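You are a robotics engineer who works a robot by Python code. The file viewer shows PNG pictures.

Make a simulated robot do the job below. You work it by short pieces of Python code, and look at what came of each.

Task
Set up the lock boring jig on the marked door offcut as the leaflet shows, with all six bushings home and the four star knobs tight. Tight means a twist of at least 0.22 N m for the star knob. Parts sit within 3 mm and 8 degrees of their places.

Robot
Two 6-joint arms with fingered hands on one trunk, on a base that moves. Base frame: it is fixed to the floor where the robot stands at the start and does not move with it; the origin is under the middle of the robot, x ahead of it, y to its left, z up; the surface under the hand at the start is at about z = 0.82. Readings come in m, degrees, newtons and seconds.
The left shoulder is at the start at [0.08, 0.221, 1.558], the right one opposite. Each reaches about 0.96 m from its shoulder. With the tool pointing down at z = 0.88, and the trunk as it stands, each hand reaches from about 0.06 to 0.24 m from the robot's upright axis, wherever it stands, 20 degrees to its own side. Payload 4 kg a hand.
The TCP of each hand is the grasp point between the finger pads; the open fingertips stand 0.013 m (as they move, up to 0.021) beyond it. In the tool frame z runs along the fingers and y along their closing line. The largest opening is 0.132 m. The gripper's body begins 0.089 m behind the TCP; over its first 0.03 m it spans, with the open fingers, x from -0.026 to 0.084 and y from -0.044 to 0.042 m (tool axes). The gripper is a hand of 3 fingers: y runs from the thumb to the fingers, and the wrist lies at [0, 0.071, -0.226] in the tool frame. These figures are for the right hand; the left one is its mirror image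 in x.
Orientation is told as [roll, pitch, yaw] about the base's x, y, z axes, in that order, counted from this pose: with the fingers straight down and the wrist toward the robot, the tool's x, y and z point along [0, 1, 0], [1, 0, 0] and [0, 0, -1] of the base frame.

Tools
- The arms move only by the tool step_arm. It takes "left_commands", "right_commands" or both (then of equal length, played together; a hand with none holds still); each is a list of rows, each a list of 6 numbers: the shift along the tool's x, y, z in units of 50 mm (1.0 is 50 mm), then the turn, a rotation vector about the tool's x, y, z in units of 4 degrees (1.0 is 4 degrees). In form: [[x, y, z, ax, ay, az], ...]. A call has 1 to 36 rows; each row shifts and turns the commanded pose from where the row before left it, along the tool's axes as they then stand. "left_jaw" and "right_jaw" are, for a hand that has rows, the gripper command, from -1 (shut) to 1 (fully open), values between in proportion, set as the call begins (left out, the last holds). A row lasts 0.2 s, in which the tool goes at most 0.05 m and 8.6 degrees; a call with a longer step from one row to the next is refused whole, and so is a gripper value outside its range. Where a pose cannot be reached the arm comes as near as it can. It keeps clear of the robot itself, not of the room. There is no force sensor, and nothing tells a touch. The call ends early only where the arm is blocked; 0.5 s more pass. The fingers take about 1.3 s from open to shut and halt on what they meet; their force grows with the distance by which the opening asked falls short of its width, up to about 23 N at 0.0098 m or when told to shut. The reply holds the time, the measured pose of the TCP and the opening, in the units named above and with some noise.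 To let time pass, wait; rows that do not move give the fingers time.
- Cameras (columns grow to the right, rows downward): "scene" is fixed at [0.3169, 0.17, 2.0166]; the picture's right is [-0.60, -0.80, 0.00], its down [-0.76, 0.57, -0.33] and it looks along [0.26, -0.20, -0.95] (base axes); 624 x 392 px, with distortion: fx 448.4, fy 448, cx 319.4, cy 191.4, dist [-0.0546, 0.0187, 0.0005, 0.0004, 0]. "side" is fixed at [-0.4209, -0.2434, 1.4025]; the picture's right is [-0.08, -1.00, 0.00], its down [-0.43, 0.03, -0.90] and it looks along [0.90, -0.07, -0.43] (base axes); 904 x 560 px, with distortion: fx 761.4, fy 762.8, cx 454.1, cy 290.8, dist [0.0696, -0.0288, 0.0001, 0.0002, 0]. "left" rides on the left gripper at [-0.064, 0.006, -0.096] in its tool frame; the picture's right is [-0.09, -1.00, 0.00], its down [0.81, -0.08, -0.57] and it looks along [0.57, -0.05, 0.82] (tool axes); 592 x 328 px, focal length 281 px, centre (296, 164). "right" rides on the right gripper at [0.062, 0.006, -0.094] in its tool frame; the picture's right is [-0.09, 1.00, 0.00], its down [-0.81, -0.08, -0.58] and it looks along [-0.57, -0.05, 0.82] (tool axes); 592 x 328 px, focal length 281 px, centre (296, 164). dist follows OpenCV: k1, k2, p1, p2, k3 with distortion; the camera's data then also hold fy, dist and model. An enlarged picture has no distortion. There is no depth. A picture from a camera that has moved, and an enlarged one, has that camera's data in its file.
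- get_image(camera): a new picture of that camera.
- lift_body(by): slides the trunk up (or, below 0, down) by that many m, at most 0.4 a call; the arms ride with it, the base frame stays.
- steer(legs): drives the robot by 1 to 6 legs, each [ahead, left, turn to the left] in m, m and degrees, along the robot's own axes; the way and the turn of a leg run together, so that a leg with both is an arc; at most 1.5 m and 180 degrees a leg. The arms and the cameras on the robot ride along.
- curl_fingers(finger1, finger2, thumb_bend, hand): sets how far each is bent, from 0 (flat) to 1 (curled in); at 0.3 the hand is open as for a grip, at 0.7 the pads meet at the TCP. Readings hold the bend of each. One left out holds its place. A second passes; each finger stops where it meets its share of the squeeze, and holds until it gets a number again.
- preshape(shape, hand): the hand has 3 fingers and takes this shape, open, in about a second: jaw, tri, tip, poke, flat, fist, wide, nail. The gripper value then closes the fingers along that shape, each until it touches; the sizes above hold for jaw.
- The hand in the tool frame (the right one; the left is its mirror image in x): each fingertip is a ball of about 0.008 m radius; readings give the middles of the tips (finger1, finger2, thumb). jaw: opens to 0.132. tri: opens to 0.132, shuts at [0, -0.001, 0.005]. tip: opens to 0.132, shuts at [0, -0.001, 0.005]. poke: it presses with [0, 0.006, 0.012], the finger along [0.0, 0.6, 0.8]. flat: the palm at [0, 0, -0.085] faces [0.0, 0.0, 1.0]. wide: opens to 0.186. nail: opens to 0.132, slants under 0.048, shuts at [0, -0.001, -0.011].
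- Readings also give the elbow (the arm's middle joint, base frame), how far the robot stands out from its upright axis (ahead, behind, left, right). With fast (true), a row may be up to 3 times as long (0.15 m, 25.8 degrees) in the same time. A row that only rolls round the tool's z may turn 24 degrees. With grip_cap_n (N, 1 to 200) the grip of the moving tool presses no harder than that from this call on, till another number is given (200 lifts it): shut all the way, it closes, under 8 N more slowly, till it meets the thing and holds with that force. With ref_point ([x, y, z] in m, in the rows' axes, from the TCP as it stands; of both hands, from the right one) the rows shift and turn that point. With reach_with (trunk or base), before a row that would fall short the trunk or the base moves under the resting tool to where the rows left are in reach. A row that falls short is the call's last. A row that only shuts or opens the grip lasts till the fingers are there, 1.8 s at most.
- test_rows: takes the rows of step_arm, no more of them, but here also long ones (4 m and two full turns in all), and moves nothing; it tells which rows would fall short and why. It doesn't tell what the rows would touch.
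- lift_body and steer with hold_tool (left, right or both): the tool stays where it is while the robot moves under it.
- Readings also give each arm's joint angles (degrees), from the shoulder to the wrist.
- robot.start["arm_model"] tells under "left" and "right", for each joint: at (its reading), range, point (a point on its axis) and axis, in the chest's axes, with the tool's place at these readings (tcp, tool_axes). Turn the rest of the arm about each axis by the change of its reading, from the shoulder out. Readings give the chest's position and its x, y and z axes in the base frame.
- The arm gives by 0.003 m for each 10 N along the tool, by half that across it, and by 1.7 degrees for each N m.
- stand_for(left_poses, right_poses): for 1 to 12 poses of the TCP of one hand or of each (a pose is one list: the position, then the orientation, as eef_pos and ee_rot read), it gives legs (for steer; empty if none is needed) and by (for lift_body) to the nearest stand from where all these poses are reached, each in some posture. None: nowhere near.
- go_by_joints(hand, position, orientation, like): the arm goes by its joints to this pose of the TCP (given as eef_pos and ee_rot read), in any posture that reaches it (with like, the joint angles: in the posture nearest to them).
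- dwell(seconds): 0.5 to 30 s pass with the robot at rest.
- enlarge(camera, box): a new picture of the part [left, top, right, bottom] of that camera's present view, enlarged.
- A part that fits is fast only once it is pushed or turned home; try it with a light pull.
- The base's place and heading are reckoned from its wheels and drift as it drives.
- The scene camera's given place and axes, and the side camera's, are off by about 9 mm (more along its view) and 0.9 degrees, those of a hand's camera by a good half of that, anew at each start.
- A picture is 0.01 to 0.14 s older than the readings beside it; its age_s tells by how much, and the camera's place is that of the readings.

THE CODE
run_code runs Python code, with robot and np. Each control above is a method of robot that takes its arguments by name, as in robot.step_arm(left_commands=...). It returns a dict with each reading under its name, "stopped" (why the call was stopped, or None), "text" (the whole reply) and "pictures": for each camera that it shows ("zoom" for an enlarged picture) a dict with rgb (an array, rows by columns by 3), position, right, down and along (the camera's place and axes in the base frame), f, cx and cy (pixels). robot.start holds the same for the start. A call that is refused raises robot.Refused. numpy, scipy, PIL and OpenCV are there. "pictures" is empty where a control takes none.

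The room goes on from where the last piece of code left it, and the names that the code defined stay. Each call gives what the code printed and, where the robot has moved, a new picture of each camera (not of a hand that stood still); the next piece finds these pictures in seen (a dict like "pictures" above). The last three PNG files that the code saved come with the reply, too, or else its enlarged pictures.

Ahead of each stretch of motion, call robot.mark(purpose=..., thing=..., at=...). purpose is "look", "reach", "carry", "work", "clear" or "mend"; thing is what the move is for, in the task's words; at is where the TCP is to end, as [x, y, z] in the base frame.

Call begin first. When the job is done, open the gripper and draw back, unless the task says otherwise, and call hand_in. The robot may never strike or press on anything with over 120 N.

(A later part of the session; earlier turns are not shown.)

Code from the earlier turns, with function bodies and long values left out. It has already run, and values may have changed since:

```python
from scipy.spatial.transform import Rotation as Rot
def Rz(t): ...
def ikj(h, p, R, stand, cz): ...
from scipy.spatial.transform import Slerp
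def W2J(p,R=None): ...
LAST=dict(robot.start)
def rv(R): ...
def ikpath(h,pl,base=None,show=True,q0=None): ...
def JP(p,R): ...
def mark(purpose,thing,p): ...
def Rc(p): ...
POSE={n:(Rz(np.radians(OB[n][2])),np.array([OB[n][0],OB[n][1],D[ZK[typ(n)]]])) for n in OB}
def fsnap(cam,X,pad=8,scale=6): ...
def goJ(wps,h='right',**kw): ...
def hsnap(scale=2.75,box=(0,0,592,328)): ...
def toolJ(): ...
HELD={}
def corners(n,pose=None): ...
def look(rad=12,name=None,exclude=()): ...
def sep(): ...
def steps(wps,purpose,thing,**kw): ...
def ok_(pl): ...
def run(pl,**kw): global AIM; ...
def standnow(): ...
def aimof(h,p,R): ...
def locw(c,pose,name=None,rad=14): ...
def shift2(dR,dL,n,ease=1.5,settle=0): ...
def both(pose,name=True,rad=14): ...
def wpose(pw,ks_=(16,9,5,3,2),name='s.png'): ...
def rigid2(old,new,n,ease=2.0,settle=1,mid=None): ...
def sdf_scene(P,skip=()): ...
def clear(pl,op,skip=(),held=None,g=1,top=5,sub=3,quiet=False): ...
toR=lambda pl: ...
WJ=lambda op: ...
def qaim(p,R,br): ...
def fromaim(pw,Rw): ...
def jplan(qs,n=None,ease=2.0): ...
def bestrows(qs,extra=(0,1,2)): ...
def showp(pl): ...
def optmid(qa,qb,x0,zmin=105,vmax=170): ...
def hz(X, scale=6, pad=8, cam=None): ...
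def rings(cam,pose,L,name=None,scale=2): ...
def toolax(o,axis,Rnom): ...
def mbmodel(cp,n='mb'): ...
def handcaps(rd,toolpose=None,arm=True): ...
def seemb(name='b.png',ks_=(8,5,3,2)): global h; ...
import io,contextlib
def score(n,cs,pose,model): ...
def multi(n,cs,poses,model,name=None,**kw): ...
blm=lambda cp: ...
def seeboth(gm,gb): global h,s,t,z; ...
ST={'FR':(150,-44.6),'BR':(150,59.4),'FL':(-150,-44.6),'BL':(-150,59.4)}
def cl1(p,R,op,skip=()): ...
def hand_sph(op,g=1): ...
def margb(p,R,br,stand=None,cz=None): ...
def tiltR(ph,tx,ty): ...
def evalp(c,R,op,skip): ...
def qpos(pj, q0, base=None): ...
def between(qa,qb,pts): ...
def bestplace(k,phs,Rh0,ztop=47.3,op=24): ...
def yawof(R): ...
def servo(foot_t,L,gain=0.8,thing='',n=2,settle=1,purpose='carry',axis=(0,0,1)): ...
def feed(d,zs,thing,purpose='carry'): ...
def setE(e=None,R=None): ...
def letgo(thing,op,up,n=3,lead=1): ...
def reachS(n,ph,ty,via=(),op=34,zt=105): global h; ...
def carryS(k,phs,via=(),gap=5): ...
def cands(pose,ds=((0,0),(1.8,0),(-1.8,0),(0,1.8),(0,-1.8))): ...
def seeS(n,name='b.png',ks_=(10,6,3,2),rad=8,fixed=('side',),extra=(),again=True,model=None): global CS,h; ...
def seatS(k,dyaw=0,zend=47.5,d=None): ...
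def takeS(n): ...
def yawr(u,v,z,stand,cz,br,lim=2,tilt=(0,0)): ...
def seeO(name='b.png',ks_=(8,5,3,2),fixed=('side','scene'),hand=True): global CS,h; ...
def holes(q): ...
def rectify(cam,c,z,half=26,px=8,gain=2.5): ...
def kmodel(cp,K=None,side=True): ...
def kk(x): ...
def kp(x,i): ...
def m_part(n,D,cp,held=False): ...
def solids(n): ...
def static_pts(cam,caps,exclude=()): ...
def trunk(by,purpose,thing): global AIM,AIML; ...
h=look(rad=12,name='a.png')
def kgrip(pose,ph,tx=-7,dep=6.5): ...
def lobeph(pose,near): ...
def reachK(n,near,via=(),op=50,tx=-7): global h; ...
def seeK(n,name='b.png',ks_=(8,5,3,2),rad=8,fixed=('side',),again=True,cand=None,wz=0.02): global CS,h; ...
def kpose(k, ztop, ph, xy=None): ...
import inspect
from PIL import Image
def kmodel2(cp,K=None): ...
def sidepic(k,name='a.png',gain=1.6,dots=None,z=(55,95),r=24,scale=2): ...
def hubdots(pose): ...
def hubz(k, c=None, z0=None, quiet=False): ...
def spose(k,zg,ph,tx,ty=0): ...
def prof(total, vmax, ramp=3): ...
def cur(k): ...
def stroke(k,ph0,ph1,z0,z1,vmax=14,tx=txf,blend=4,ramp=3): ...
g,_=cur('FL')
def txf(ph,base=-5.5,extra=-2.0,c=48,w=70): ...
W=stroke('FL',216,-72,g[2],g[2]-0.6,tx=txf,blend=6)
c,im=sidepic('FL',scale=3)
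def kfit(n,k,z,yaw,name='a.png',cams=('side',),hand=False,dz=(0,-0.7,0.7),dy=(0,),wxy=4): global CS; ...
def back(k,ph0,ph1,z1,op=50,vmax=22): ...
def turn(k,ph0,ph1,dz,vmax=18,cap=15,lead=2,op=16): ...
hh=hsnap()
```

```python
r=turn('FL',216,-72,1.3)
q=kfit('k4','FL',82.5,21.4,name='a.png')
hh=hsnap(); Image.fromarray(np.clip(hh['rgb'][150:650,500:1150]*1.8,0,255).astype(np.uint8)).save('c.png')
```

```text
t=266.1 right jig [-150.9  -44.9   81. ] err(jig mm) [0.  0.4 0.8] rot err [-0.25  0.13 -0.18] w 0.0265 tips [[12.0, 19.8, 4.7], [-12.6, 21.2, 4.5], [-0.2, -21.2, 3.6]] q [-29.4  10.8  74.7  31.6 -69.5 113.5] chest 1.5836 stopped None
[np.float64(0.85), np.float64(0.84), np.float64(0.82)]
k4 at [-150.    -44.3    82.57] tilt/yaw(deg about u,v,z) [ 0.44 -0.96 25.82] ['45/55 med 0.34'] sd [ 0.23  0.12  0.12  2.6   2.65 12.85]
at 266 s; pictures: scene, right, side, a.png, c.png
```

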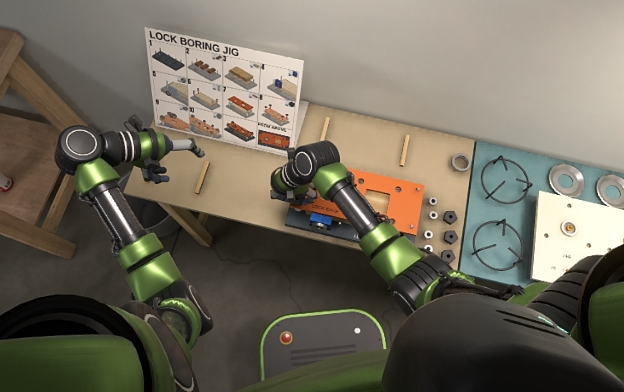

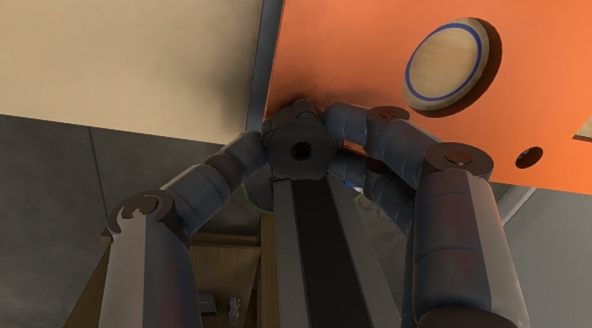

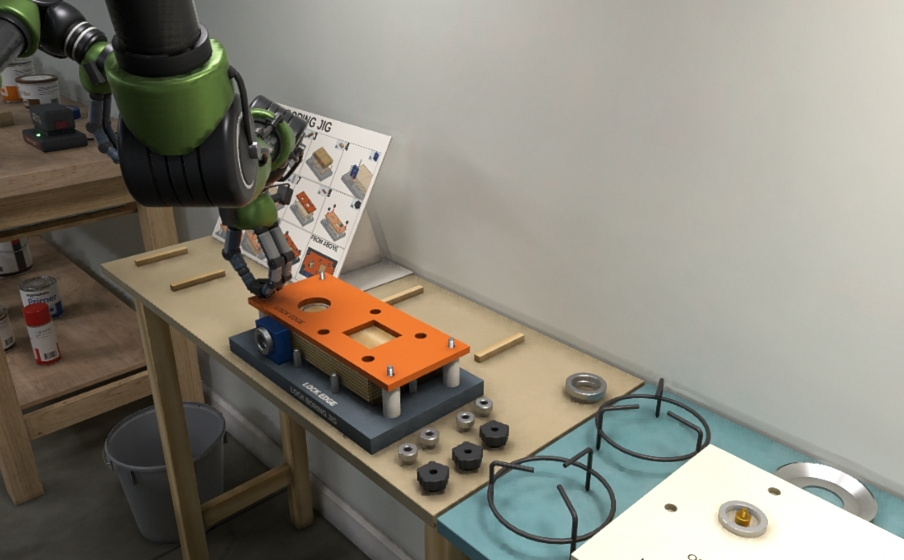

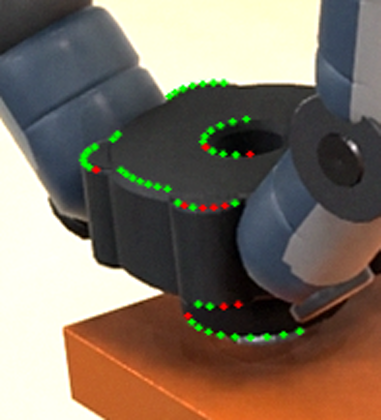

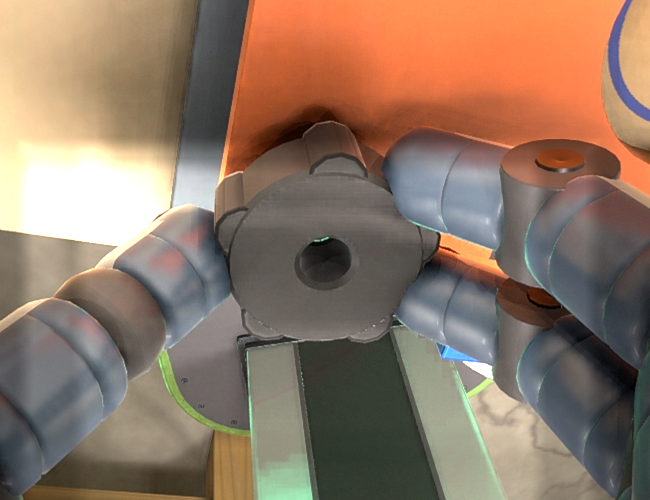

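```python
zt=82.6
for i in range(2):
    back('FL',-72,218,zt-7.2)
    turn('FL',218,-72,1.3)
    q=kfit('k4','FL',zt-1.0,25,name='a.png'); zt=q[1][2]
hh=hsnap(); Image.fromarray(np.clip(hh['rgb'][150:650,500:1150]*1.8,0,255).astype(np.uint8)).save('c.png')
```

```text
t=271.0 right jig [-151.4  -42.4   82.6] err(jig mm) [-0.4  1.6  2.2] rot err [-0.16  0.38 -0.4 ] w 0.0506 tips [[12.6, 32.7, 5.2], [-12.2, 32.7, 4.9], [-0.5, -34.3, 4.1]] q [ -35.9    7.3   79.3  -11.8  -53.6 -158.5] chest 1.5836 stopped None
t=276.4 right jig [-152.4  -44.5   80.3] err(jig mm) [-1.5  0.8  1.2] rot err [-0.32  0.01 -0.19] w 0.0271 tips [[11.4, 20.0, 5.1], [-11.7, 19.6, 5.0], [-0.9, -21.4, 4.0]] q [-29.3  10.8  74.6  31.6 -69.5 113.4] chest 1.5836 stopped None
[np.float64(0.84), np.float64(0.82), np.float64(0.78)]
k4 at [-150.02  -44.32   81.54] tilt/yaw(deg about u,v,z) [ 0.17 -0.58 27.09] ['49/56 med 0.53'] sd [ 0.23  0.13  0.13  4.01  4.17 18.78]
t=281.2 right jig [-153.3  -42.6   80.8] err(jig mm) [-2.3  1.4  1.5] rot err [-0.12  0.16 -0.28] w 0.0504 tips [[11.8, 33.5, 5.3], [-11.0, 33.2, 5.4], [0.2, -33.6, 4.2]] q [ -36.1    7.6   78.8  -11.9  -53.6 -158.4] chest 1.5836 stopped None
t=286.6 right jig [-151.7  -44.9   80. ] err(jig mm) [-0.8  0.4  2. ] rot err [-0.44  0.07 -0.4 ] w 0.0281 tips [[12.1, 20.6, 3.3], [-11.7, 19.8, 4.6], [0.0, -22.4, 3.2]] q [-29.3  10.9  74.2  31.6 -69.3 113.4] chest 1.5836 stopped None
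[np.float64(0.8), np.float64(0.77), np.float64(0.73)]
k4 at [-150.02  -44.33   80.57] tilt/yaw(deg about u,v,z) [ 0.58 -0.79 28.21] ['47/59 med 0.45'] sd [ 0.23  0.13  0.13  2.8   2.83 19.52]
at 287 s; pictures: scene, side, a.png, c.png
```

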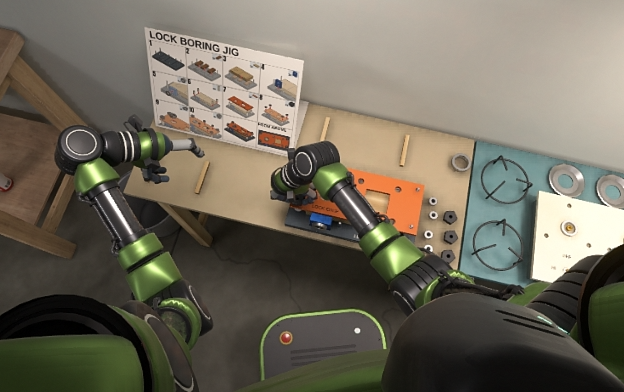

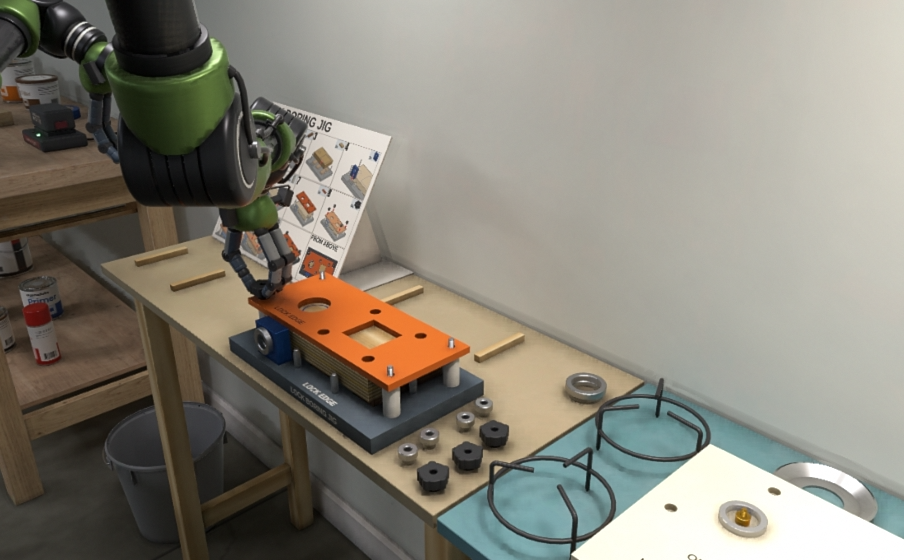

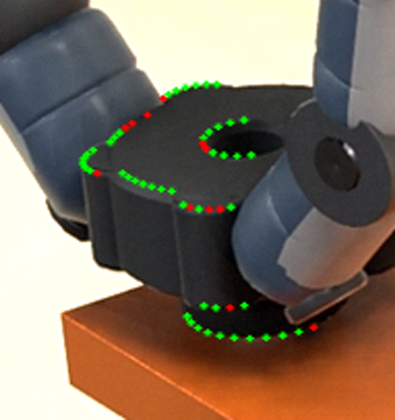

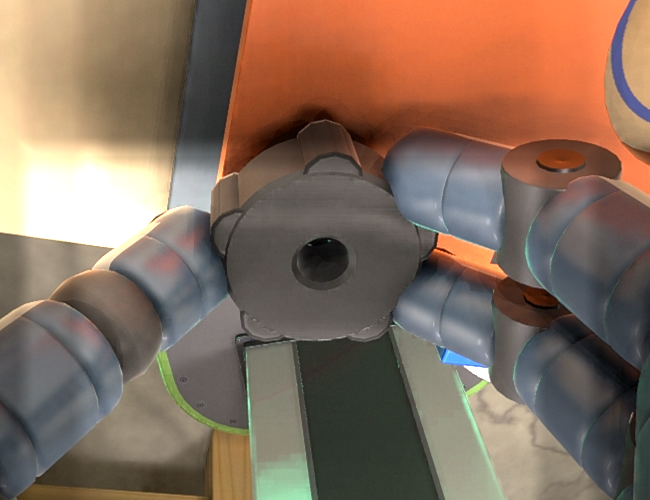

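```python
back('FL',-72,219,zt-7.2)
turn('FL',219,-72,1.3)
q=kfit('k4','FL',zt-1.0,28,name='a.png'); zt=q[1][2]
hh=hsnap(); Image.fromarray(np.clip(hh['rgb'][150:650,500:1150]*1.8,0,255).astype(np.uint8)).save('c.png')
```

```text
t=291.5 right jig [-152.7  -42.2   80.2] err(jig mm) [-1.7  1.9  1.9] rot err [ 0.16  0.13 -0.26] w 0.0493 tips [[12.1, 32.2, 5.1], [-11.7, 31.8, 4.6], [0.4, -34.0, 4.3]] q [ -36.     7.6   78.6  -11.5  -53.1 -159.5] chest 1.5836 stopped None
t=296.8 right jig [-151.4  -44.2   77.8] err(jig mm) [-0.5  1.1  0.8] rot err [-0.22  0.04  0.02] w 0.0272 tips [[12.1, 20.1, 4.8], [-11.3, 19.9, 4.6], [0.1, -20.9, 2.4]] q [-29.4  11.   73.9  31.7 -69.  112.9] chest 1.5836 stopped None
[np.float64(0.84), np.float64(0.82), np.float64(0.7)]
k4 at [-150.02  -44.34   79.55] tilt/yaw(deg about u,v,z) [ 0.54 -0.31 29.47] ['46/55 med 0.45'] sd [ 0.23  0.13  0.13  2.94  2.94 18.6 ]
at 297 s; pictures: scene, side, a.png, c.png
```

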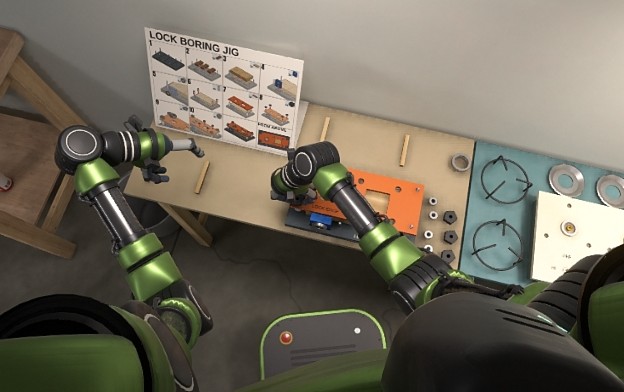

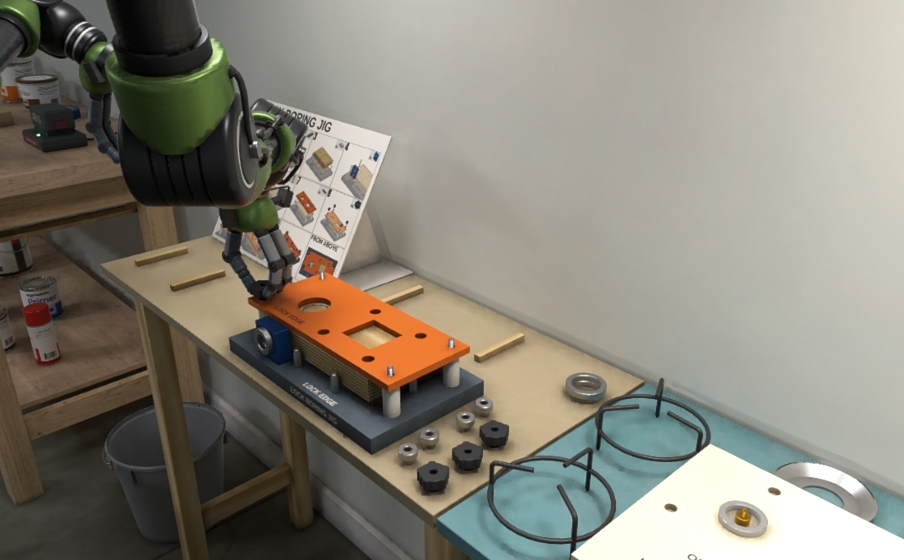

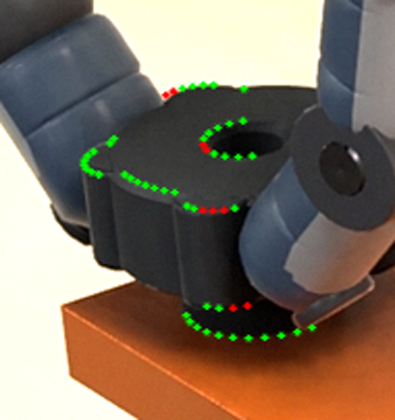

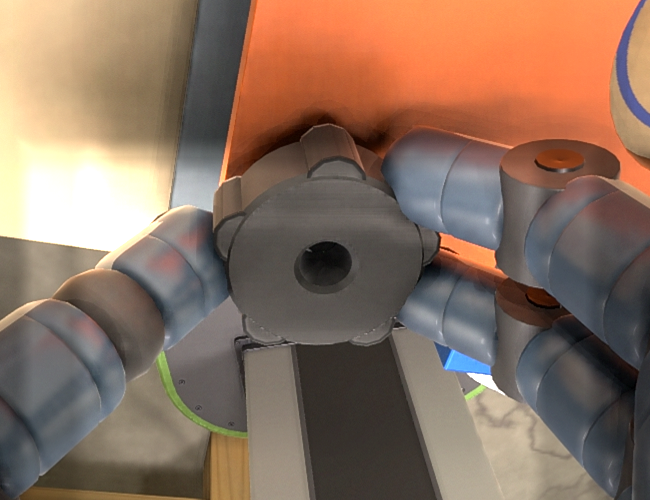

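```python
def rotlag(n=6):
    a=[]
    for i in range(n):
        r=robot.get_image(camera='right'); a.append(r.get('right_ee_rot'))
    return a
print(rotlag(3))
def kyaw(n,k,z,yaw,name='c.png'):
    POSE[n]=(Rz(np.radians(yaw)),np.r_[ST[k],z]); hh=hsnap(); c=hz(corners(n),scale=4,pad=6,cam=hh); c=dict(c,rgb=np.clip(c['rgb']*2.0,0,255).astype(np.uint8))
    with contextlib.redirect_stdout(io.StringIO()):
        q=multi(n,[c],[(Rz(np.radians(yaw+b)),np.r_[np.array(ST[k])+d,z]) for b in range(-12,60,12) for d in((0,0),(1,1),(-1,1),(1,-1),(-1,-1))],kmodel,name,ks_=(10,6,3,2),w=(0.3,0.3,0.4,0.1,0.1,0.002))
    y=np.degrees(np.arctan2(q[0][1,0],q[0][0,0])); s=score(n,[c],q,kmodel); lag=(y-yaw+14)%72-14; POSE[n]=(Rz(np.radians(yaw+lag)),np.r_[ST[k],z])
    print('knob yaw %.1f lag %.1f score %.2f'%(yaw+lag,lag,s),q[1].round(1)); return yaw+lag
y0=kyaw('k4','FL',79.55,29.5)
```

```text
[None, None, None]
knob yaw 25.1 lag -4.4 score 0.66 [-149.4  -43.8   81.5]
at 297 s; pictures: c.png
```

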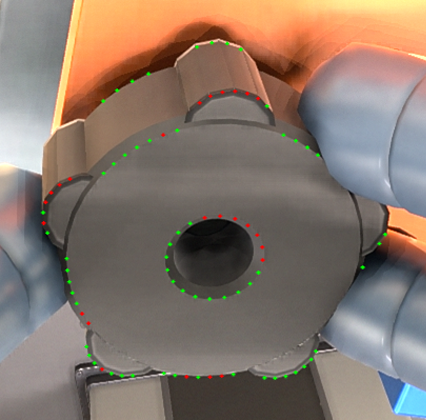

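```python
r=robot.get_image(camera='right'); print(r.keys()); print(r['text'][:600])
Rs=[]
for i in range(8):
    p=robot.enlarge(camera='right',box=[280,150,300,170])['pictures']['zoom']; Rs.append(W2J(p['position'],Rc(p)))
print([np.degrees(rv(a[1]@Rs[0][1].T)).round(2).tolist() for a in Rs]); print([a[0].round(1).tolist() for a in Rs])
Image.fromarray(np.zeros((8,8,3),np.uint8)).save('a.png')
```

```text
dict_keys(['stopped', 'text', 'taken', 'pictures'])
taken
[[0.0, 0.0, 0.0], [0.0, 0.0, 0.0], [0.0, 0.0, 0.0], [0.0, 0.0, 0.0], [0.0, 0.0, 0.0], [0.0, 0.0, 0.0], [0.0, 0.0, 0.0], [0.0, 0.0, 0.0]]
[[-173.7, 14.7, 172.5], [-173.7, 14.7, 172.5], [-173.7, 14.7, 172.5], [-173.7, 14.7, 172.5], [-173.7, 14.7, 172.5], [-173.7, 14.7, 172.5], [-173.7, 14.7, 172.5], [-173.7, 14.7, 172.5]]
at 297 s; pictures: a.png
```

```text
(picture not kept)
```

```python
back('FL',-72,77,zt-6.8)
turn('FL',77,7,0.3,vmax=10,cap=200,op=10)
y1=kyaw('k4','FL',79.3,25.1-70+4)
print('centred lobe would be',(7+90)%72, 'knob',y1%72)
```

```text
t=300.3 right jig [-150.   -44.3   77.2] err(jig mm) [-1.3  0.2 -0.5] rot err [-0.53 -0.07 -0.2 ] w 0.0503 tips [[11.9, 32.4, 5.7], [-11.6, 32.8, 4.9], [0.0, -33.7, 4.7]] q [ -36.1   22.7   57.4  -12.1 -110.7  -23. ] chest 1.5821 stopped None
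t=303.7 right jig [-150.   -44.6   77.3] err(jig mm) [-0.6  1.2 -0.1] rot err [-0.14  0.18 -0.14] w 0.029 tips [[12.6, 18.1, 3.4], [-12.0, 20.0, 3.9], [0.3, -22.3, 3.3]] q [ -30.8   20.7   60.3   22.8 -105.2   44. ] chest 1.582 stopped None
knob yaw -39.7 lag 1.2 score 0.90 [-149.6  -43.8   81.6]
centred lobe would be 25 knob 32.28130795141806
at 304 s; pictures: scene, right, side, c.png
```

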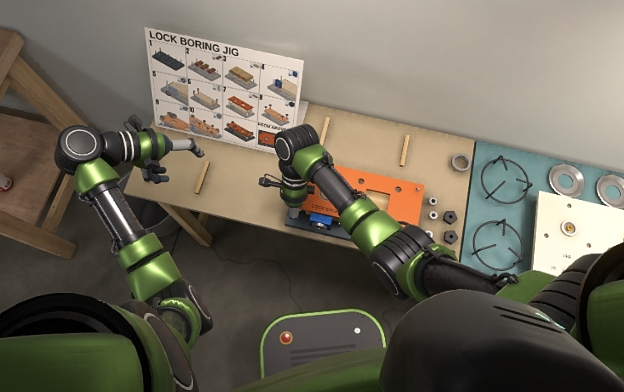

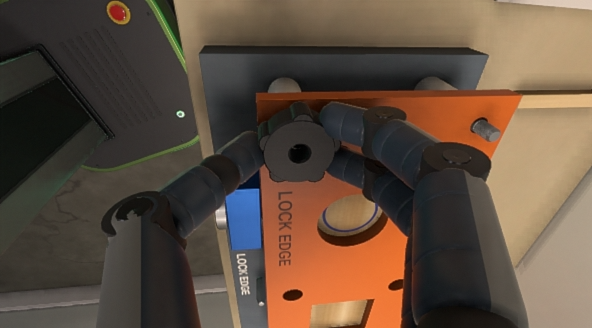

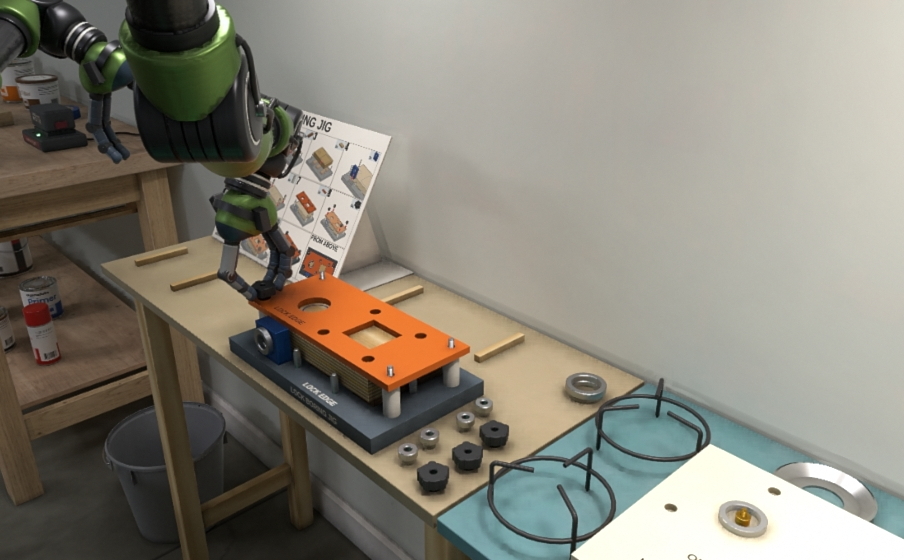

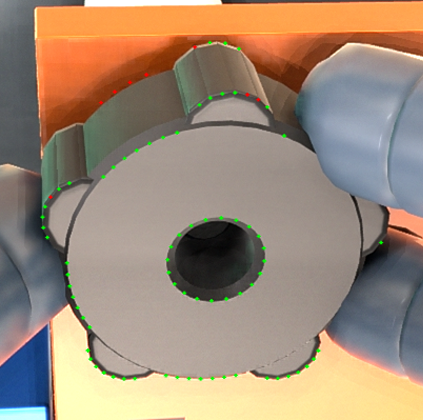

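```python
def more(n,k,ph0,ph1,vmax=9,z=79.3,lag0=7,dz=None):
    g,_=cur(k); W=stroke(k,ph0,ph1,g[2],g[2]-((ph0-ph1)/288 if dz is None else dz),vmax=vmax,tx=txf,ramp=2); W+=[W[-1]]
    steps(W,'work','star knob',fast=vmax>8)
    y=kyaw(n,k,z,ph1+90+lag0); print('lag behind the hand %.1f'%(y-ph1-90)); return y
y=more('k4','FL',7,-38)
```

```text
t=306.0 right jig [-152.3  -44.    76.7] err(jig mm) [-1.9  1.7 -0.5] rot err [-0.25  0.07  0.92] w 0.0291 tips [[12.6, 18.1, 3.4], [-12.0, 20.0, 3.9], [0.3, -22.3, 3.3]] q [-28.7  15.6  67.5  34.1 -87.3  81.8] chest 1.5821 stopped None
knob yaw 64.5 lag 5.5 score 0.83 [-149.6  -44.3   81.5]
lag behind the hand 12.5
at 306 s; pictures: scene, right, side, c.png
```

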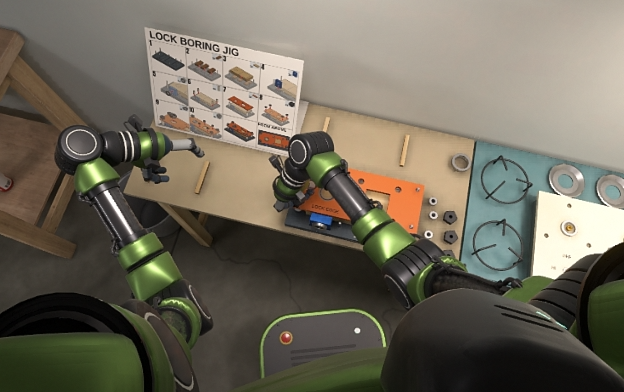

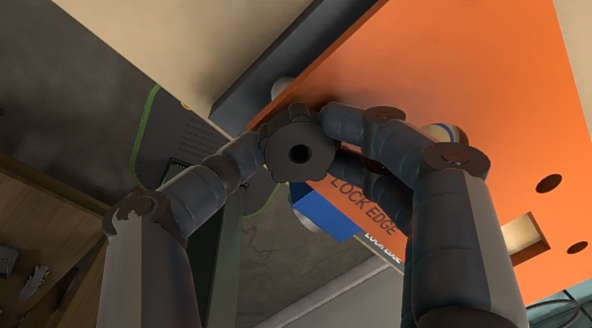

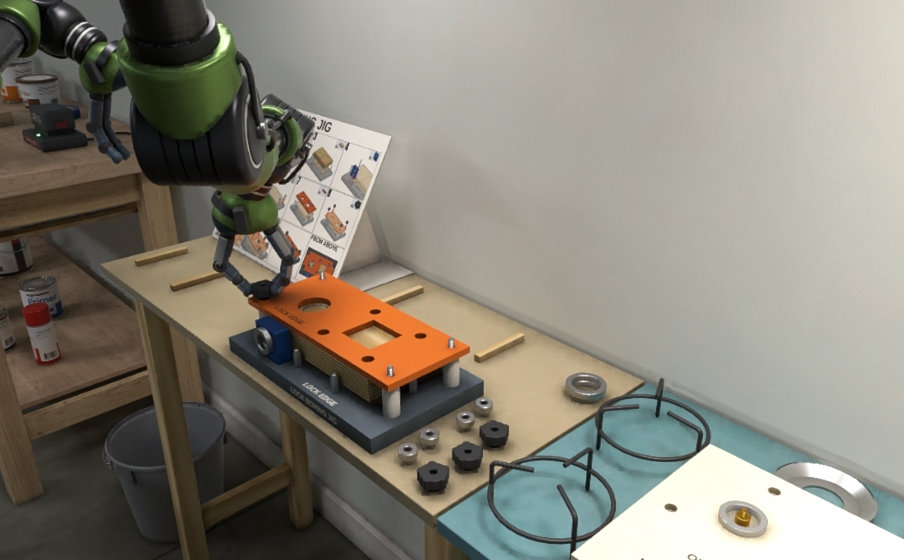

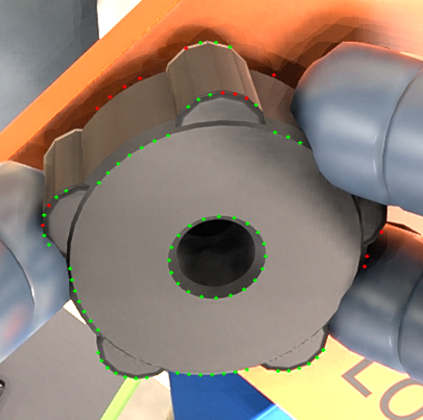

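```python
y2=more('k4','FL',-38,-43,vmax=4,lag0=14)
print(y,y2)
q=kfit('k4','FL',79.3,y2+2,name='a.png')
```

```text
t=307.0 right jig [-152.8  -43.9   77.2] err(jig mm) [-2.3  1.8 -0. ] rot err [-0.19  0.04  1.02] w 0.0287 tips [[12.6, 18.1, 3.4], [-12.4, 20.1, 4.7], [0.3, -22.3, 3.3]] q [-28.7  14.9  68.7  34.5 -84.9  86. ] chest 1.5821 stopped None
knob yaw 61.4 lag 0.4 score 0.81 [-149.8  -43.6   78.6]
lag behind the hand 14.4
64.45153469885908 61.432422883114626
[np.float64(0.8), np.float64(0.77), np.float64(0.6)]
k4 at [-150.09  -44.52   79.21] tilt/yaw(deg about u,v,z) [ 0.69  0.53 67.6 ] ['74/93 med 0.38'] sd [0.24 0.13 0.12 2.47 2.05 9.09]
at 307 s; pictures: scene, right, side, c.png, a.png
```

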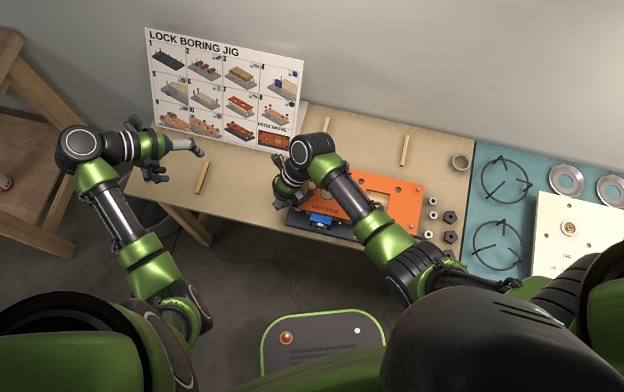

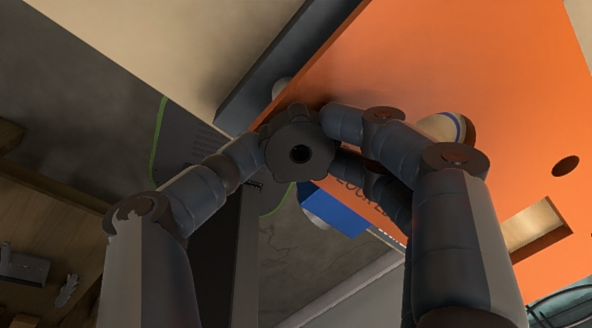

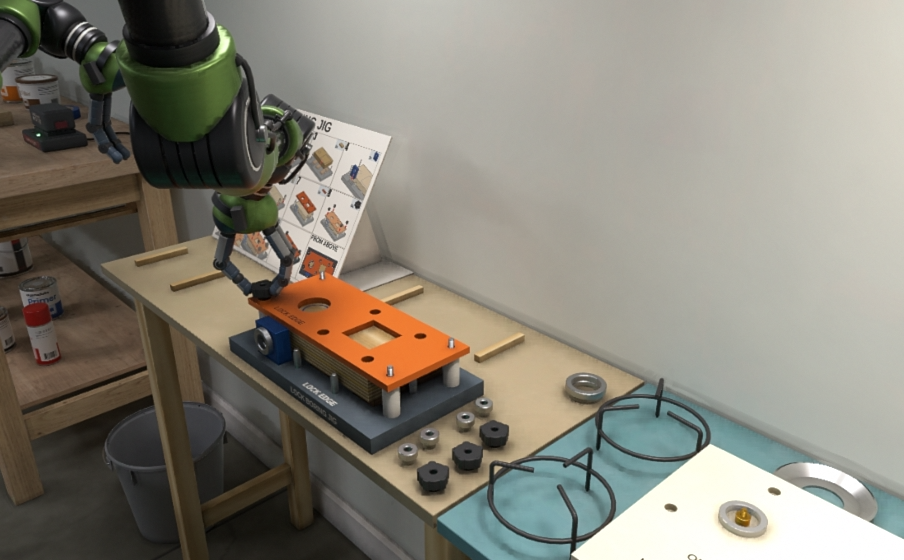

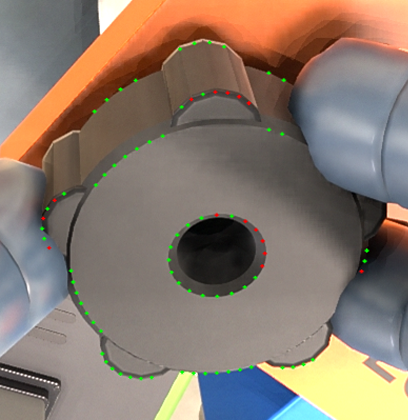

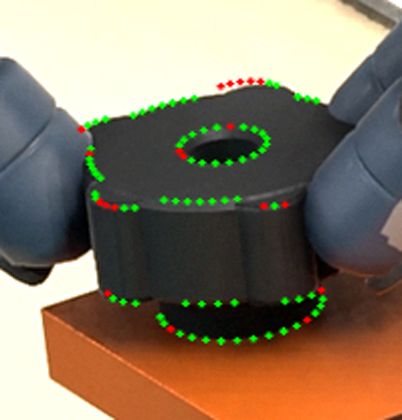

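```python
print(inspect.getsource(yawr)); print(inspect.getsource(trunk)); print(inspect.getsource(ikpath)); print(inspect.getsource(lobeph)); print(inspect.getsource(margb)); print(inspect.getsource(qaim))
st=standnow(); print(st)
for cz in (1.585,1.57,1.555,1.54,1.52):
    print(cz,[yawr(*ST['BL'],z,st,cz,0,tilt=-7) for z in (78,86)])
Image.fromarray(np.zeros((8,8,3),np.uint8)).save('a.png')
```

```text
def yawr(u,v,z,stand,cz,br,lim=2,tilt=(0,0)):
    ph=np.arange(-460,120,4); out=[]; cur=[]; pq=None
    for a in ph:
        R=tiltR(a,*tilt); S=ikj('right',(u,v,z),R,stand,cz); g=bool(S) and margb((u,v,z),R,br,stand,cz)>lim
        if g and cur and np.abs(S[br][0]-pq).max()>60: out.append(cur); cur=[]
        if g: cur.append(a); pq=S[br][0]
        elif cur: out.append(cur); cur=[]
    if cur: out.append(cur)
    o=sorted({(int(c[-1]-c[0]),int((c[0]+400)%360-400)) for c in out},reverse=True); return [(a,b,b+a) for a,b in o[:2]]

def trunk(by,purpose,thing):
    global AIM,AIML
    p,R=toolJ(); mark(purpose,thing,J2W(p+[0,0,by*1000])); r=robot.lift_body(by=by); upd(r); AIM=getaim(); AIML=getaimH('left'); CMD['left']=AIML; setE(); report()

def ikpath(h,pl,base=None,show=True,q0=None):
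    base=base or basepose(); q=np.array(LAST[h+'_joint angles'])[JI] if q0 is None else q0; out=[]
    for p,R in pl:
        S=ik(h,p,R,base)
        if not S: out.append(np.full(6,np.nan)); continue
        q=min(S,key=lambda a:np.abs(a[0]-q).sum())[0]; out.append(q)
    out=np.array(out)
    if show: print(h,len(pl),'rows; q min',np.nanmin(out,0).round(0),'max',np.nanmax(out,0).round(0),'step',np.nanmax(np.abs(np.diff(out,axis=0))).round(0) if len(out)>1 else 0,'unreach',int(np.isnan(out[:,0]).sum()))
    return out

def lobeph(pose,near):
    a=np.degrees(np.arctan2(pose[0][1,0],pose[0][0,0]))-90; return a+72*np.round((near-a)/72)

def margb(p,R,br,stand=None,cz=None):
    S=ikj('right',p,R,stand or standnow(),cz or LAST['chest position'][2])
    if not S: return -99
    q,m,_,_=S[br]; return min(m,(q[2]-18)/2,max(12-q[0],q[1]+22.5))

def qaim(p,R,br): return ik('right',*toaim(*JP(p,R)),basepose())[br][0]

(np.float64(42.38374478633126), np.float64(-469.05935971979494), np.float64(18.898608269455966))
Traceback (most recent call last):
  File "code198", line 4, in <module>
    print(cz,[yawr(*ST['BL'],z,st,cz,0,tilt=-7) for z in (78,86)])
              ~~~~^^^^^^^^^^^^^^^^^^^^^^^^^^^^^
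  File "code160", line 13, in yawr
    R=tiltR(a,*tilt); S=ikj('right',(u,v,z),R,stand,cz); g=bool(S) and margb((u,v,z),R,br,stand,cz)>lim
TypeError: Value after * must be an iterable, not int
at 307 s; pictures: none, as the robot has not moved
```

```python
def qtab(k,stand,cz,zg=73,phs=np.arange(240,-140,-10),tx=None,br=0):
    o=[]
    for ph in phs:
        p,R=spose(k,zg,ph,(tx or txf)(ph)); S=ikj('right',p,R,stand,cz); o.append(S[br][0] if S else np.full(6,np.nan))
    return np.array(o)
phs=np.arange(240,-140,-2)
def rng(k,stand,cz,tx=None,br=0,zg=75):
    Q=qtab(k,stand,cz,zg,phs,tx,br); q6=np.degrees(np.unwrap(np.radians(np.nan_to_num(Q[:,5])))); q6-=360*np.round(q6[len(q6)//2]/360); okk=np.abs(q6)<165
    print(k,'cz',cz,'ph range',phs[okk].max(),phs[okk].min(),'q5 min %.1f at %d'%(np.nanmin(Q[:,4]),phs[np.nanargmin(Q[:,4])]),'q5 max %.0f'%np.nanmax(Q[:,4]),'q1',np.nanmin(Q[:,0]).round(),np.nanmax(Q[:,0]).round(),'q2',np.nanmin(Q[:,1]).round(),np.nanmax(Q[:,1]).round(),'q3',np.nanmin(Q[:,2]).round(),np.nanmax(Q[:,2]).round(),'nan',np.isnan(Q[:,0]).sum())
rng('FL',st,1.582)
for cz in (1.582,1.57,1.555,1.54): rng('BL',st,cz)
print([ (j['range']) for j in robot.start['arm_model']['right']['joints']] if 'joints' in robot.start['arm_model']['right'] else robot.start['arm_model']['right'])
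Image.fromarray(np.zeros((8,8,3),np.uint8)).save('a.png')
```

```text
FL cz 1.582 ph range 222 -114 q5 min -113.2 at 54 q5 max -52 q1 -40.0 -29.0 q2 7.0 22.0 q3 58.0 80.0 nan 0
BL cz 1.582 ph range 214 -124 q5 min -98.6 at 44 q5 max -48 q1 -30.0 -21.0 q2 19.0 42.0 q3 24.0 63.0 nan 0
BL cz 1.57 ph range 212 -124 q5 min -103.7 at 44 q5 max -50 q1 -30.0 -21.0 q2 18.0 39.0 q3 32.0 66.0 nan 0
BL cz 1.555 ph range 212 -124 q5 min -108.2 at 44 q5 max -53 q1 -30.0 -21.0 q2 18.0 37.0 q3 39.0 69.0 nan 0
BL cz 1.54 ph range 212 -124 q5 min -112.0 at 44 q5 max -55 q1 -30.0 -21.0 q2 17.0 35.0 q3 44.0 73.0 nan 0
{'at': [63.2, 10.76, 0.0, 80.85, -37.07, -108.08, -69.81], 'range': [[-107.0, 107.0], [-66.0, 124.0], [0.0, 0.0], [2.0, 147.0], [-164.0, 164.0], [-115.0, 115.0], [-172.0, 172.0]], 'point': [[0.0761, -0.2179, 0.1043], [0.0763, -0.2181, 0.0007], [0.0861, -0.237, -0.1098], [0.1256, -0.3145, -0.3603], [0.1755, -0.4132, -0.3949], [0.2803, -0.6207, -0.3878], [0.2355, -0.6208, -0.4415]], 'axis': [[0.0023, -0.0018, -1.0], [-0.8926, -0.4509, -0.0013], [0.0, 0.0, 0.0], [-0.8926, -0.4509, -0.0013], [0.4506, -0.8922, 0.0307], [-0.7212, -0.3436, 0.6015], [-0.6399, -0.0019, -0.7684]], 'slides': [False, False, False, False, False, False, False], 'tcp': [0.2104, -0.6212, -0.6136], 'tool_axes': [[0.0001, 1.0, -0.0025], [1.0, -0.0001, 0.0037], [0.0037, -0.0025, -1.0]]}
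at 307 s; pictures: a.png
```

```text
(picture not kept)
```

```python
POSE['k4']=(Rz(np.radians(63)),np.r_[ST['FL'],79.25]); HELD.clear()
def reachK(n,near,via=(),op=50,tx=-7,lead=1,go=True):
    global h
    setE(); p,R=toolJ(); pg,Rg=kgrip(POSE[n],lobeph(POSE[n],near),tx); sl=Slerp([0,1],Rot.from_matrix([R,Rg]))
    wps=[(np.array(a,float),sl(f).as_matrix()) for a,f in via]+[(pg+[0,0,62],Rg),(pg+[0,0,14],Rg)]
    pl=goJ(wps,ease=2.0); pl=[JP(p,R)]*lead+pl[:-1]+[JP(pg+[0,0,d],Rg) for d in(13,5,0,0)]; ikpath('right',pl); a=clear(pl,op,top=4); assert a[0][1][0]>2.5; ok_(pl)
    if not go: print(np.array([W2J(*a)[0] for a in pl]).round()); return
    mark('reach','star knob',pl[-1][0]); run(pl,right_jaw=WJ(op))
    h=look(rad=12,name='a.png'); p,R=toolJ(); print('knob middle in tool',((POSE[n][1]+[0,0,-6.5]-p)@R).round(1))
setE(); p,R=toolJ()
reachK('k2',-90,via=[(p+[0,0,42],0.0),((190,-35,112),0.8)],go=False)
```

```text
right 19 rows; q min [-29. -13.  69.  32. -97.  68.] max [ 34.  15. 105.  34. -84.  93.] step 7.0 unreach 0
clear [('b2', (-1.5, 18.0, [0, -40, -9])), ('table', (2.9, 17.0, [0, -34, 4])), ('k2', (5.8, 18.0, [12, 33, 5])), ('pot2', (6.9, 17.0, [12, 48, -42]))]
Traceback (most recent call last):
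  File "code200", line 11, in <module>
    reachK('k2',-90,via=[(p+[0,0,42],0.0),((190,-35,112),0.8)],go=False)
    ~~~~~~^^^^^^^^^^^^^^^^^^^^^^^^^^^^^^^^^^^^^^^^^^^^^^^^^^^^^^^^^^^^^^
  File "code200", line 6, in reachK
    pl=goJ(wps,ease=2.0); pl=[JP(p,R)]*lead+pl[:-1]+[JP(pg+[0,0,d],Rg) for d in(13,5,0,0)]; ikpath('right',pl); a=clear(pl,op,top=4); assert a[0][1][0]>2.5; ok_(pl)
                                                                                                                                             ^^^^^^^^^^^^^^
AssertionError
at 307 s; pictures: none, as the robot has not moved
```

```python
def pickopts(n,skip=(),stand=None,cz=None,ops=(44,50),txs=(-7,-3),dep=6.5):
    for near in(-234,-162,-90,-18,54):
        o=[]
        for tx in txs:
            pg,Rg=kgrip(POSE[n],lobeph(POSE[n],near),tx,dep); m=margb(pg,Rg,0,stand,cz); S=ikj('right',pg,Rg,stand or standnow(),cz or LAST['chest position'][2])
            for op in ops:
                a=clear([JP(pg+[0,0,30],Rg),JP(pg,Rg)],op,skip=('table',n)+tuple(skip),top=1,quiet=True)[0]; o.append((tx,op,a[0],a[1][0]))
        print(n,near,'marg %.0f'%m,S[0][0].round() if S else None,o)
for n in('k1','k2','k3'): pickopts(n)
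print({n:POSE[n][1].round(1).tolist() for n in POSE})
Image.fromarray(np.zeros((8,8,3),np.uint8)).save('a.png')
```

```text
k1 -234 marg 1 [  18.  -21.   92.  -38.  -54. -107.] [(-7, 44, 'pot2', 0.7), (-7, 50, 'pot2', -0.4), (-3, 44, 'pot2', 3.7), (-3, 50, 'pot2', 2.7)]
k1 -162 marg -0 [ 37. -23.  93.  31. -43. 126.] [(-7, 44, 'k2', -7.2), (-7, 50, 'k2', -7.7), (-3, 44, 'k2', -5.6), (-3, 50, 'k2', -7.3)]
k1 -90 marg 9 [ 41. -13.  86.  34. -89.  62.] [(-7, 44, 'b1', -3.8), (-7, 50, 'b1', -5.1), (-3, 44, 'b1', -1.9), (-3, 50, 'b1', -4.1)]
k1 -18 marg 5 [  30.   -8.   81.    4. -110.    7.] [(-7, 44, 'k2', -4.6), (-7, 50, 'k2', -6.2), (-3, 44, 'k2', -5.5), (-3, 50, 'k2', -8.2)]
k1 54 marg 11 [ 18. -12.  84. -29. -96. -51.] [(-7, 44, 'b1', 3.3), (-7, 50, 'b1', 1.5), (-3, 44, 'b1', 2.4), (-3, 50, 'b1', 0.3)]
k2 -234 marg 9 [  18.  -13.   86.  -37.  -55. -109.] [(-7, 44, 'pot2', -3.4), (-7, 50, 'pot2', -4.1), (-3, 44, 'pot2', -1.4), (-3, 50, 'pot2', -2.1)]
k2 -162 marg 7 [ 33. -15.  87.  28. -43. 133.] [(-7, 44, 'k3', -9.3), (-7, 50, 'k3', -11.4), (-3, 44, 'k3', -8.6), (-3, 50, 'k3', -9.0)]
k2 -90 marg 17 [ 37.  -6.  79.  35. -87.  65.] [(-7, 44, 'b2', 0.6), (-7, 50, 'b2', -1.5), (-3, 44, 'b2', 2.5), (-3, 50, 'b2', 0.8)]
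k2 -18 marg 6 [  29.    1.   72.    5. -109.    8.] [(-7, 44, 'k1', -7.2), (-7, 50, 'k1', -7.7), (-3, 44, 'k1', -5.6), (-3, 50, 'k1', -7.3)]
k2 54 marg 19 [ 18.  -3.  76. -29. -96. -51.] [(-7, 44, 'k3', 1.0), (-7, 50, 'k3', 0.3), (-3, 44, 'k3', 0.7), (-3, 50, 'k3', -0.1)]
k3 -234 marg 18 [  17.   -5.   78.  -38.  -59. -104.] [(-7, 44, 'b3', -3.7), (-7, 50, 'b3', -6.2), (-3, 44, 'b3', -5.6), (-3, 50, 'b3', -6.3)]
k3 -162 marg 15 [ 28.  -8.  81.  22. -40. 144.] [(-7, 44, 'k2', -1.3), (-7, 50, 'k2', -3.7), (-3, 44, 'k2', -2.7), (-3, 50, 'k2', -4.7)]
k3 -90 marg 24 [ 33.   1.  71.  37. -82.  71.] [(-7, 44, 'b3', -8.9), (-7, 50, 'b3', -9.0), (-3, 44, 'b3', -6.7), (-3, 50, 'b3', -8.7)]
k3 -18 marg 8 [  27.   10.   61.    9. -107.   14.] [(-7, 44, 'k2', 1.2), (-7, 50, 'k2', 0.7), (-3, 44, 'k2', 2.1), (-3, 50, 'k2', 1.5)]
k3 54 marg 18 [ 18.   6.  65. -27. -97. -46.] [(-7, 44, 'b3', 2.4), (-7, 50, 'b3', 2.1), (-3, 44, 'b3', 1.8), (-3, 50, 'b3', 1.8)]
{'c1': [100.3, 8.1, 11.3], 'c2': [-79.4, 7.5, 11.3], 'c3': [0.1, 8.1, 11.4], 'w': [0.3, 8.4, 47.2], 'o': [-0.4, 7.7, 57.3], 'bl': [-80.0, -75.2, 50.5], 'S1': [150.3, -45.0, 47.5], 'S2': [149.9, 59.2, 47.5], 'S3': [-149.5, -44.8, 47.5], 'S4': [-149.5, 59.3, 47.5], 'b1': [215.6, -73.1, -3.8], 'b2': [210.1, -33.7, -3.8], 'b3': [214.8, 23.4, -3.8], 'b4': [208.1, 63.5, -3.8], 'k1': [270.1, -80.6, -1.4], 'k2': [270.1, -25.7, -1.4], 'k3': [261.1, 29.1, -1.4], 'k4': [-150.0, -44.6, 79.2], 'mb': [-80.5, -94.3, 29.3], 'lb': [270.1, 200.0, -3.8]}
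at 307 s; pictures: a.png
```

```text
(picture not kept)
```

```python
def reachK(n,near,via=(),op=44,tx=-7,lead=1,go=True,dep=6.0,minc=2.5):
    global h
    setE(); p,R=toolJ(); pg,Rg=kgrip(POSE[n],lobeph(POSE[n],near),tx,dep); sl=Slerp([0,1],Rot.from_matrix([R,Rg]))
    wps=[(np.array(a,float),sl(f).as_matrix()) for a,f in via]+[(pg+[0,0,62],Rg),(pg+[0,0,14],Rg)]
    pl=goJ(wps,ease=2.0); pl=[JP(p,R)]*lead+pl[:-1]+[JP(pg+[0,0,d],Rg) for d in(13,5,0,0)]; ikpath('right',pl); a=clear(pl[lead+2:],op,top=5); assert a[0][1][0]>minc; ok_(pl)
    if not go: print(np.array([W2J(*a)[0] for a in pl]).round()); return
    mark('reach','star knob',pl[-1][0]); run(pl,right_jaw=WJ(op))
    h=look(rad=12,name='a.png'); p,R=toolJ(); print('knob middle in tool',((POSE[n][1]+[0,0,-6.5]-p)@R).round(1))
setE(); p,R=toolJ()
reachK('k1',54,via=[(p+[0,0,42],0.0),((190,-72,112),0.85)],go=False)
```

```text
right 22 rows; q min [ -29.  -16.   69.  -27. -127.  -56.] max [ 21.  15. 105.  34. -84.  89.] step 13.0 unreach 0
clear [('k1', (3.0, 16.3, [12, 30, 5])), ('b1', (3.5, 17.0, [12, 33, 0])), ('table', (3.8, 18.0, [0, -31, 4])), ('k2', (5.0, 18.0, [-12, 33, 0])), ('b2', (24.9, 18.0, [-12, 38, -10]))]
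right hand would fall short: row 8, 9, 10, 11, 12, 13, 14 (row 8: joint 5 at its end (1 is at the shoulder); short by 0.017 m and 4.0 degrees; another posture of the arm reaches the last pose; with reach_with the robot looks for a place from which the rows are in reach)
right fingertips at the last pose, as now bent (base frame): [[0.29, -0.244, 0.839], [0.293, -0.268, 0.839], [0.251, -0.257, 0.835]]
Traceback (most recent call last):
  File "code202", line 10, in <module>
    reachK('k1',54,via=[(p+[0,0,42],0.0),((190,-72,112),0.85)],go=False)
    ~~~~~~^^^^^^^^^^^^^^^^^^^^^^^^^^^^^^^^^^^^^^^^^^^^^^^^^^^^^^^^^^^^^^
  File "code202", line 5, in reachK
    pl=goJ(wps,ease=2.0); pl=[JP(p,R)]*lead+pl[:-1]+[JP(pg+[0,0,d],Rg) for d in(13,5,0,0)]; ikpath('right',pl); a=clear(pl[lead+2:],op,top=5); assert a[0][1][0]>minc; ok_(pl)
                                                                                                                                                                       ~~~^^^^
  File "code56", line 16, in ok_
    if 'every row' not in t: print(t); raise RuntimeError('out of reach')
                                       ^^^^^^^^^^^^^^^^^^^^^^^^^^^^^^^^^^
RuntimeError: out of reach
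at 307 s; pictures: scene, side
```

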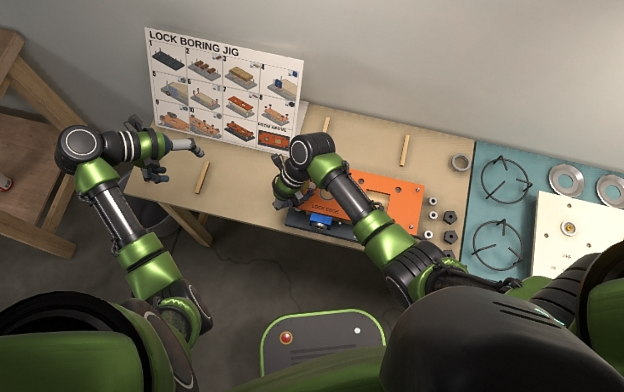

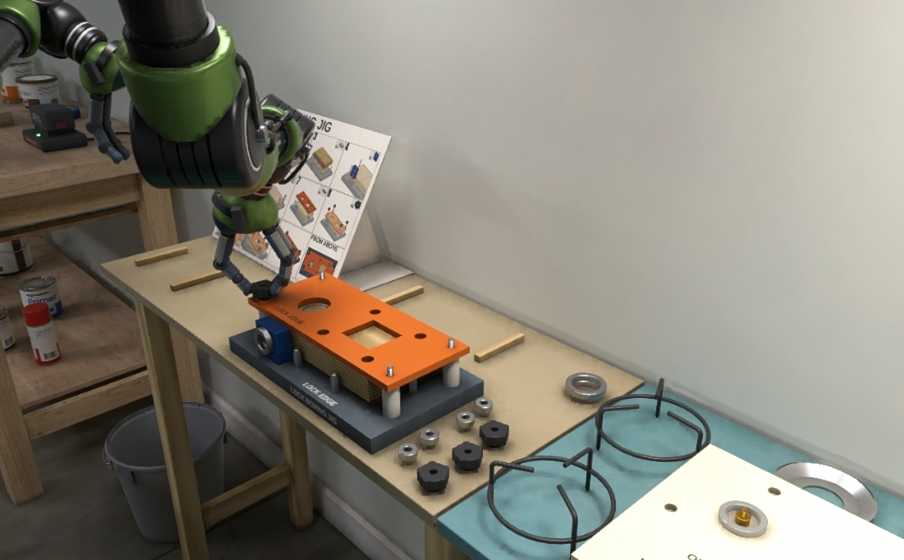

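```python
Image.fromarray(np.zeros((8,8,3),np.uint8)).save('a.png')
```

```text
at 307 s; pictures: a.png
```

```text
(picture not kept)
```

```python
def reachK(n,near,via=(),op=44,tx=-7,lead=1,go=True,dep=6.0,minc=2.5,txa=None):
    global h
    setE(); p,R=toolJ(); ph=lobeph(POSE[n],near); pg,Rg=kgrip(POSE[n],ph,tx,dep)
    wps=list(via)+[(pg+[0,0,62],tiltR(ph,txa or tx,0)),(pg+[0,0,14],Rg)]
    pl=goJ(wps,ease=2.0); pl=[JP(p,R)]*lead+pl[:-1]+[JP(pg+[0,0,d],Rg) for d in(13,5,0,0)]; ikpath('right',pl); a=clear(pl[lead+2:],op,top=5); assert a[0][1][0]>minc; ok_(pl)
    if not go: showp(pl); return
    mark('reach','star knob',pl[-1][0]); run(pl,right_jaw=WJ(op))
    h=look(rad=12,name='a.png'); p,R=toolJ(); print('knob middle in tool',((POSE[n][1]+[0,0,-dep]-p)@R).round(1))
setE(); p,R=toolJ()
V=lambda p_,ph,tx=-7,ty=0:(np.array(p_,float),tiltR(ph,tx,ty))
via=[(p+[0,0,42],R),V((10,-58,122),0,-24),V((190,-72,112),42,-20)]
reachK('k1',54,via=via,go=False,txa=-9)
reachK('k1',54,via=via,go=True,txa=-9)
```

```text
right 23 rows; q min [ -29.  -20.   69.  -27. -112.  -57.] max [ 22.  15. 112.  34. -84.  89.] step 14.0 unreach 0
clear [('k1', (3.0, 17.3, [12, 30, 5])), ('b1', (3.5, 18.0, [12, 33, 0])), ('table', (3.8, 19.0, [0, -31, 4])), ('k2', (5.0, 19.0, [-12, 33, 0])), ('b2', (24.9, 19.0, [-12, 38, -10]))]
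[[-150, -45, 77], [-150, -45, 87], [-143, -46, 115], [-119, -48, 120], [-96, -50, 120], [-72, -52, 121], [-48, -53, 121], [-24, -55, 121], [0, -57, 122], [28, -59, 121], [57, -62, 119], [87, -64, 118], [116, -66, 116], [146, -69, 114], [175, -71, 112], [209, -74, 99], [242, -78, 78], [268, -82, 50], [272, -82, 21], [272, -82, 10], [272, -82, 2], [272, -82, -3], [272, -82, -3]]
right 23 rows; q min [ -29.  -20.   69.  -27. -112.  -57.] max [ 22.  15. 112.  34. -84.  89.] step 14.0 unreach 0
clear [('k1', (3.0, 17.3, [12, 30, 5])), ('b1', (3.5, 18.0, [12, 33, 0])), ('table', (3.8, 19.0, [0, -31, 4])), ('k2', (5.0, 19.0, [-12, 33, 0])), ('b2', (24.9, 19.0, [-12, 38, -10]))]
t=313.5 right jig [272.3 -81.1  -1.9] err(jig mm) [0.2 1.  1.3] rot err [-0.28 -0.04 -0.4 ] w 0.0451 tips [[11.6, 29.8, 4.6], [-11.5, 30.3, 4.8], [0.0, -30.7, 4.1]] q [ 21.  -12.7  86.1 -26.8 -93.3 -52.6] chest 1.5831 stopped None
loccam n 314 inl 274 med 0.29 sd [0.07 0.06 0.07 0.57 0.51 0.27]
tool (vision) [272.16 -80.13  -1.93] y-heading 53.95 z [-0.0954  0.0656 -0.9933] E [0.24 2.29 0.35] [-0.23 -0.26  0.28]
knob middle in tool [1.6 0.7 5.6]
at 313 s; pictures: scene, right, side, a.png
```

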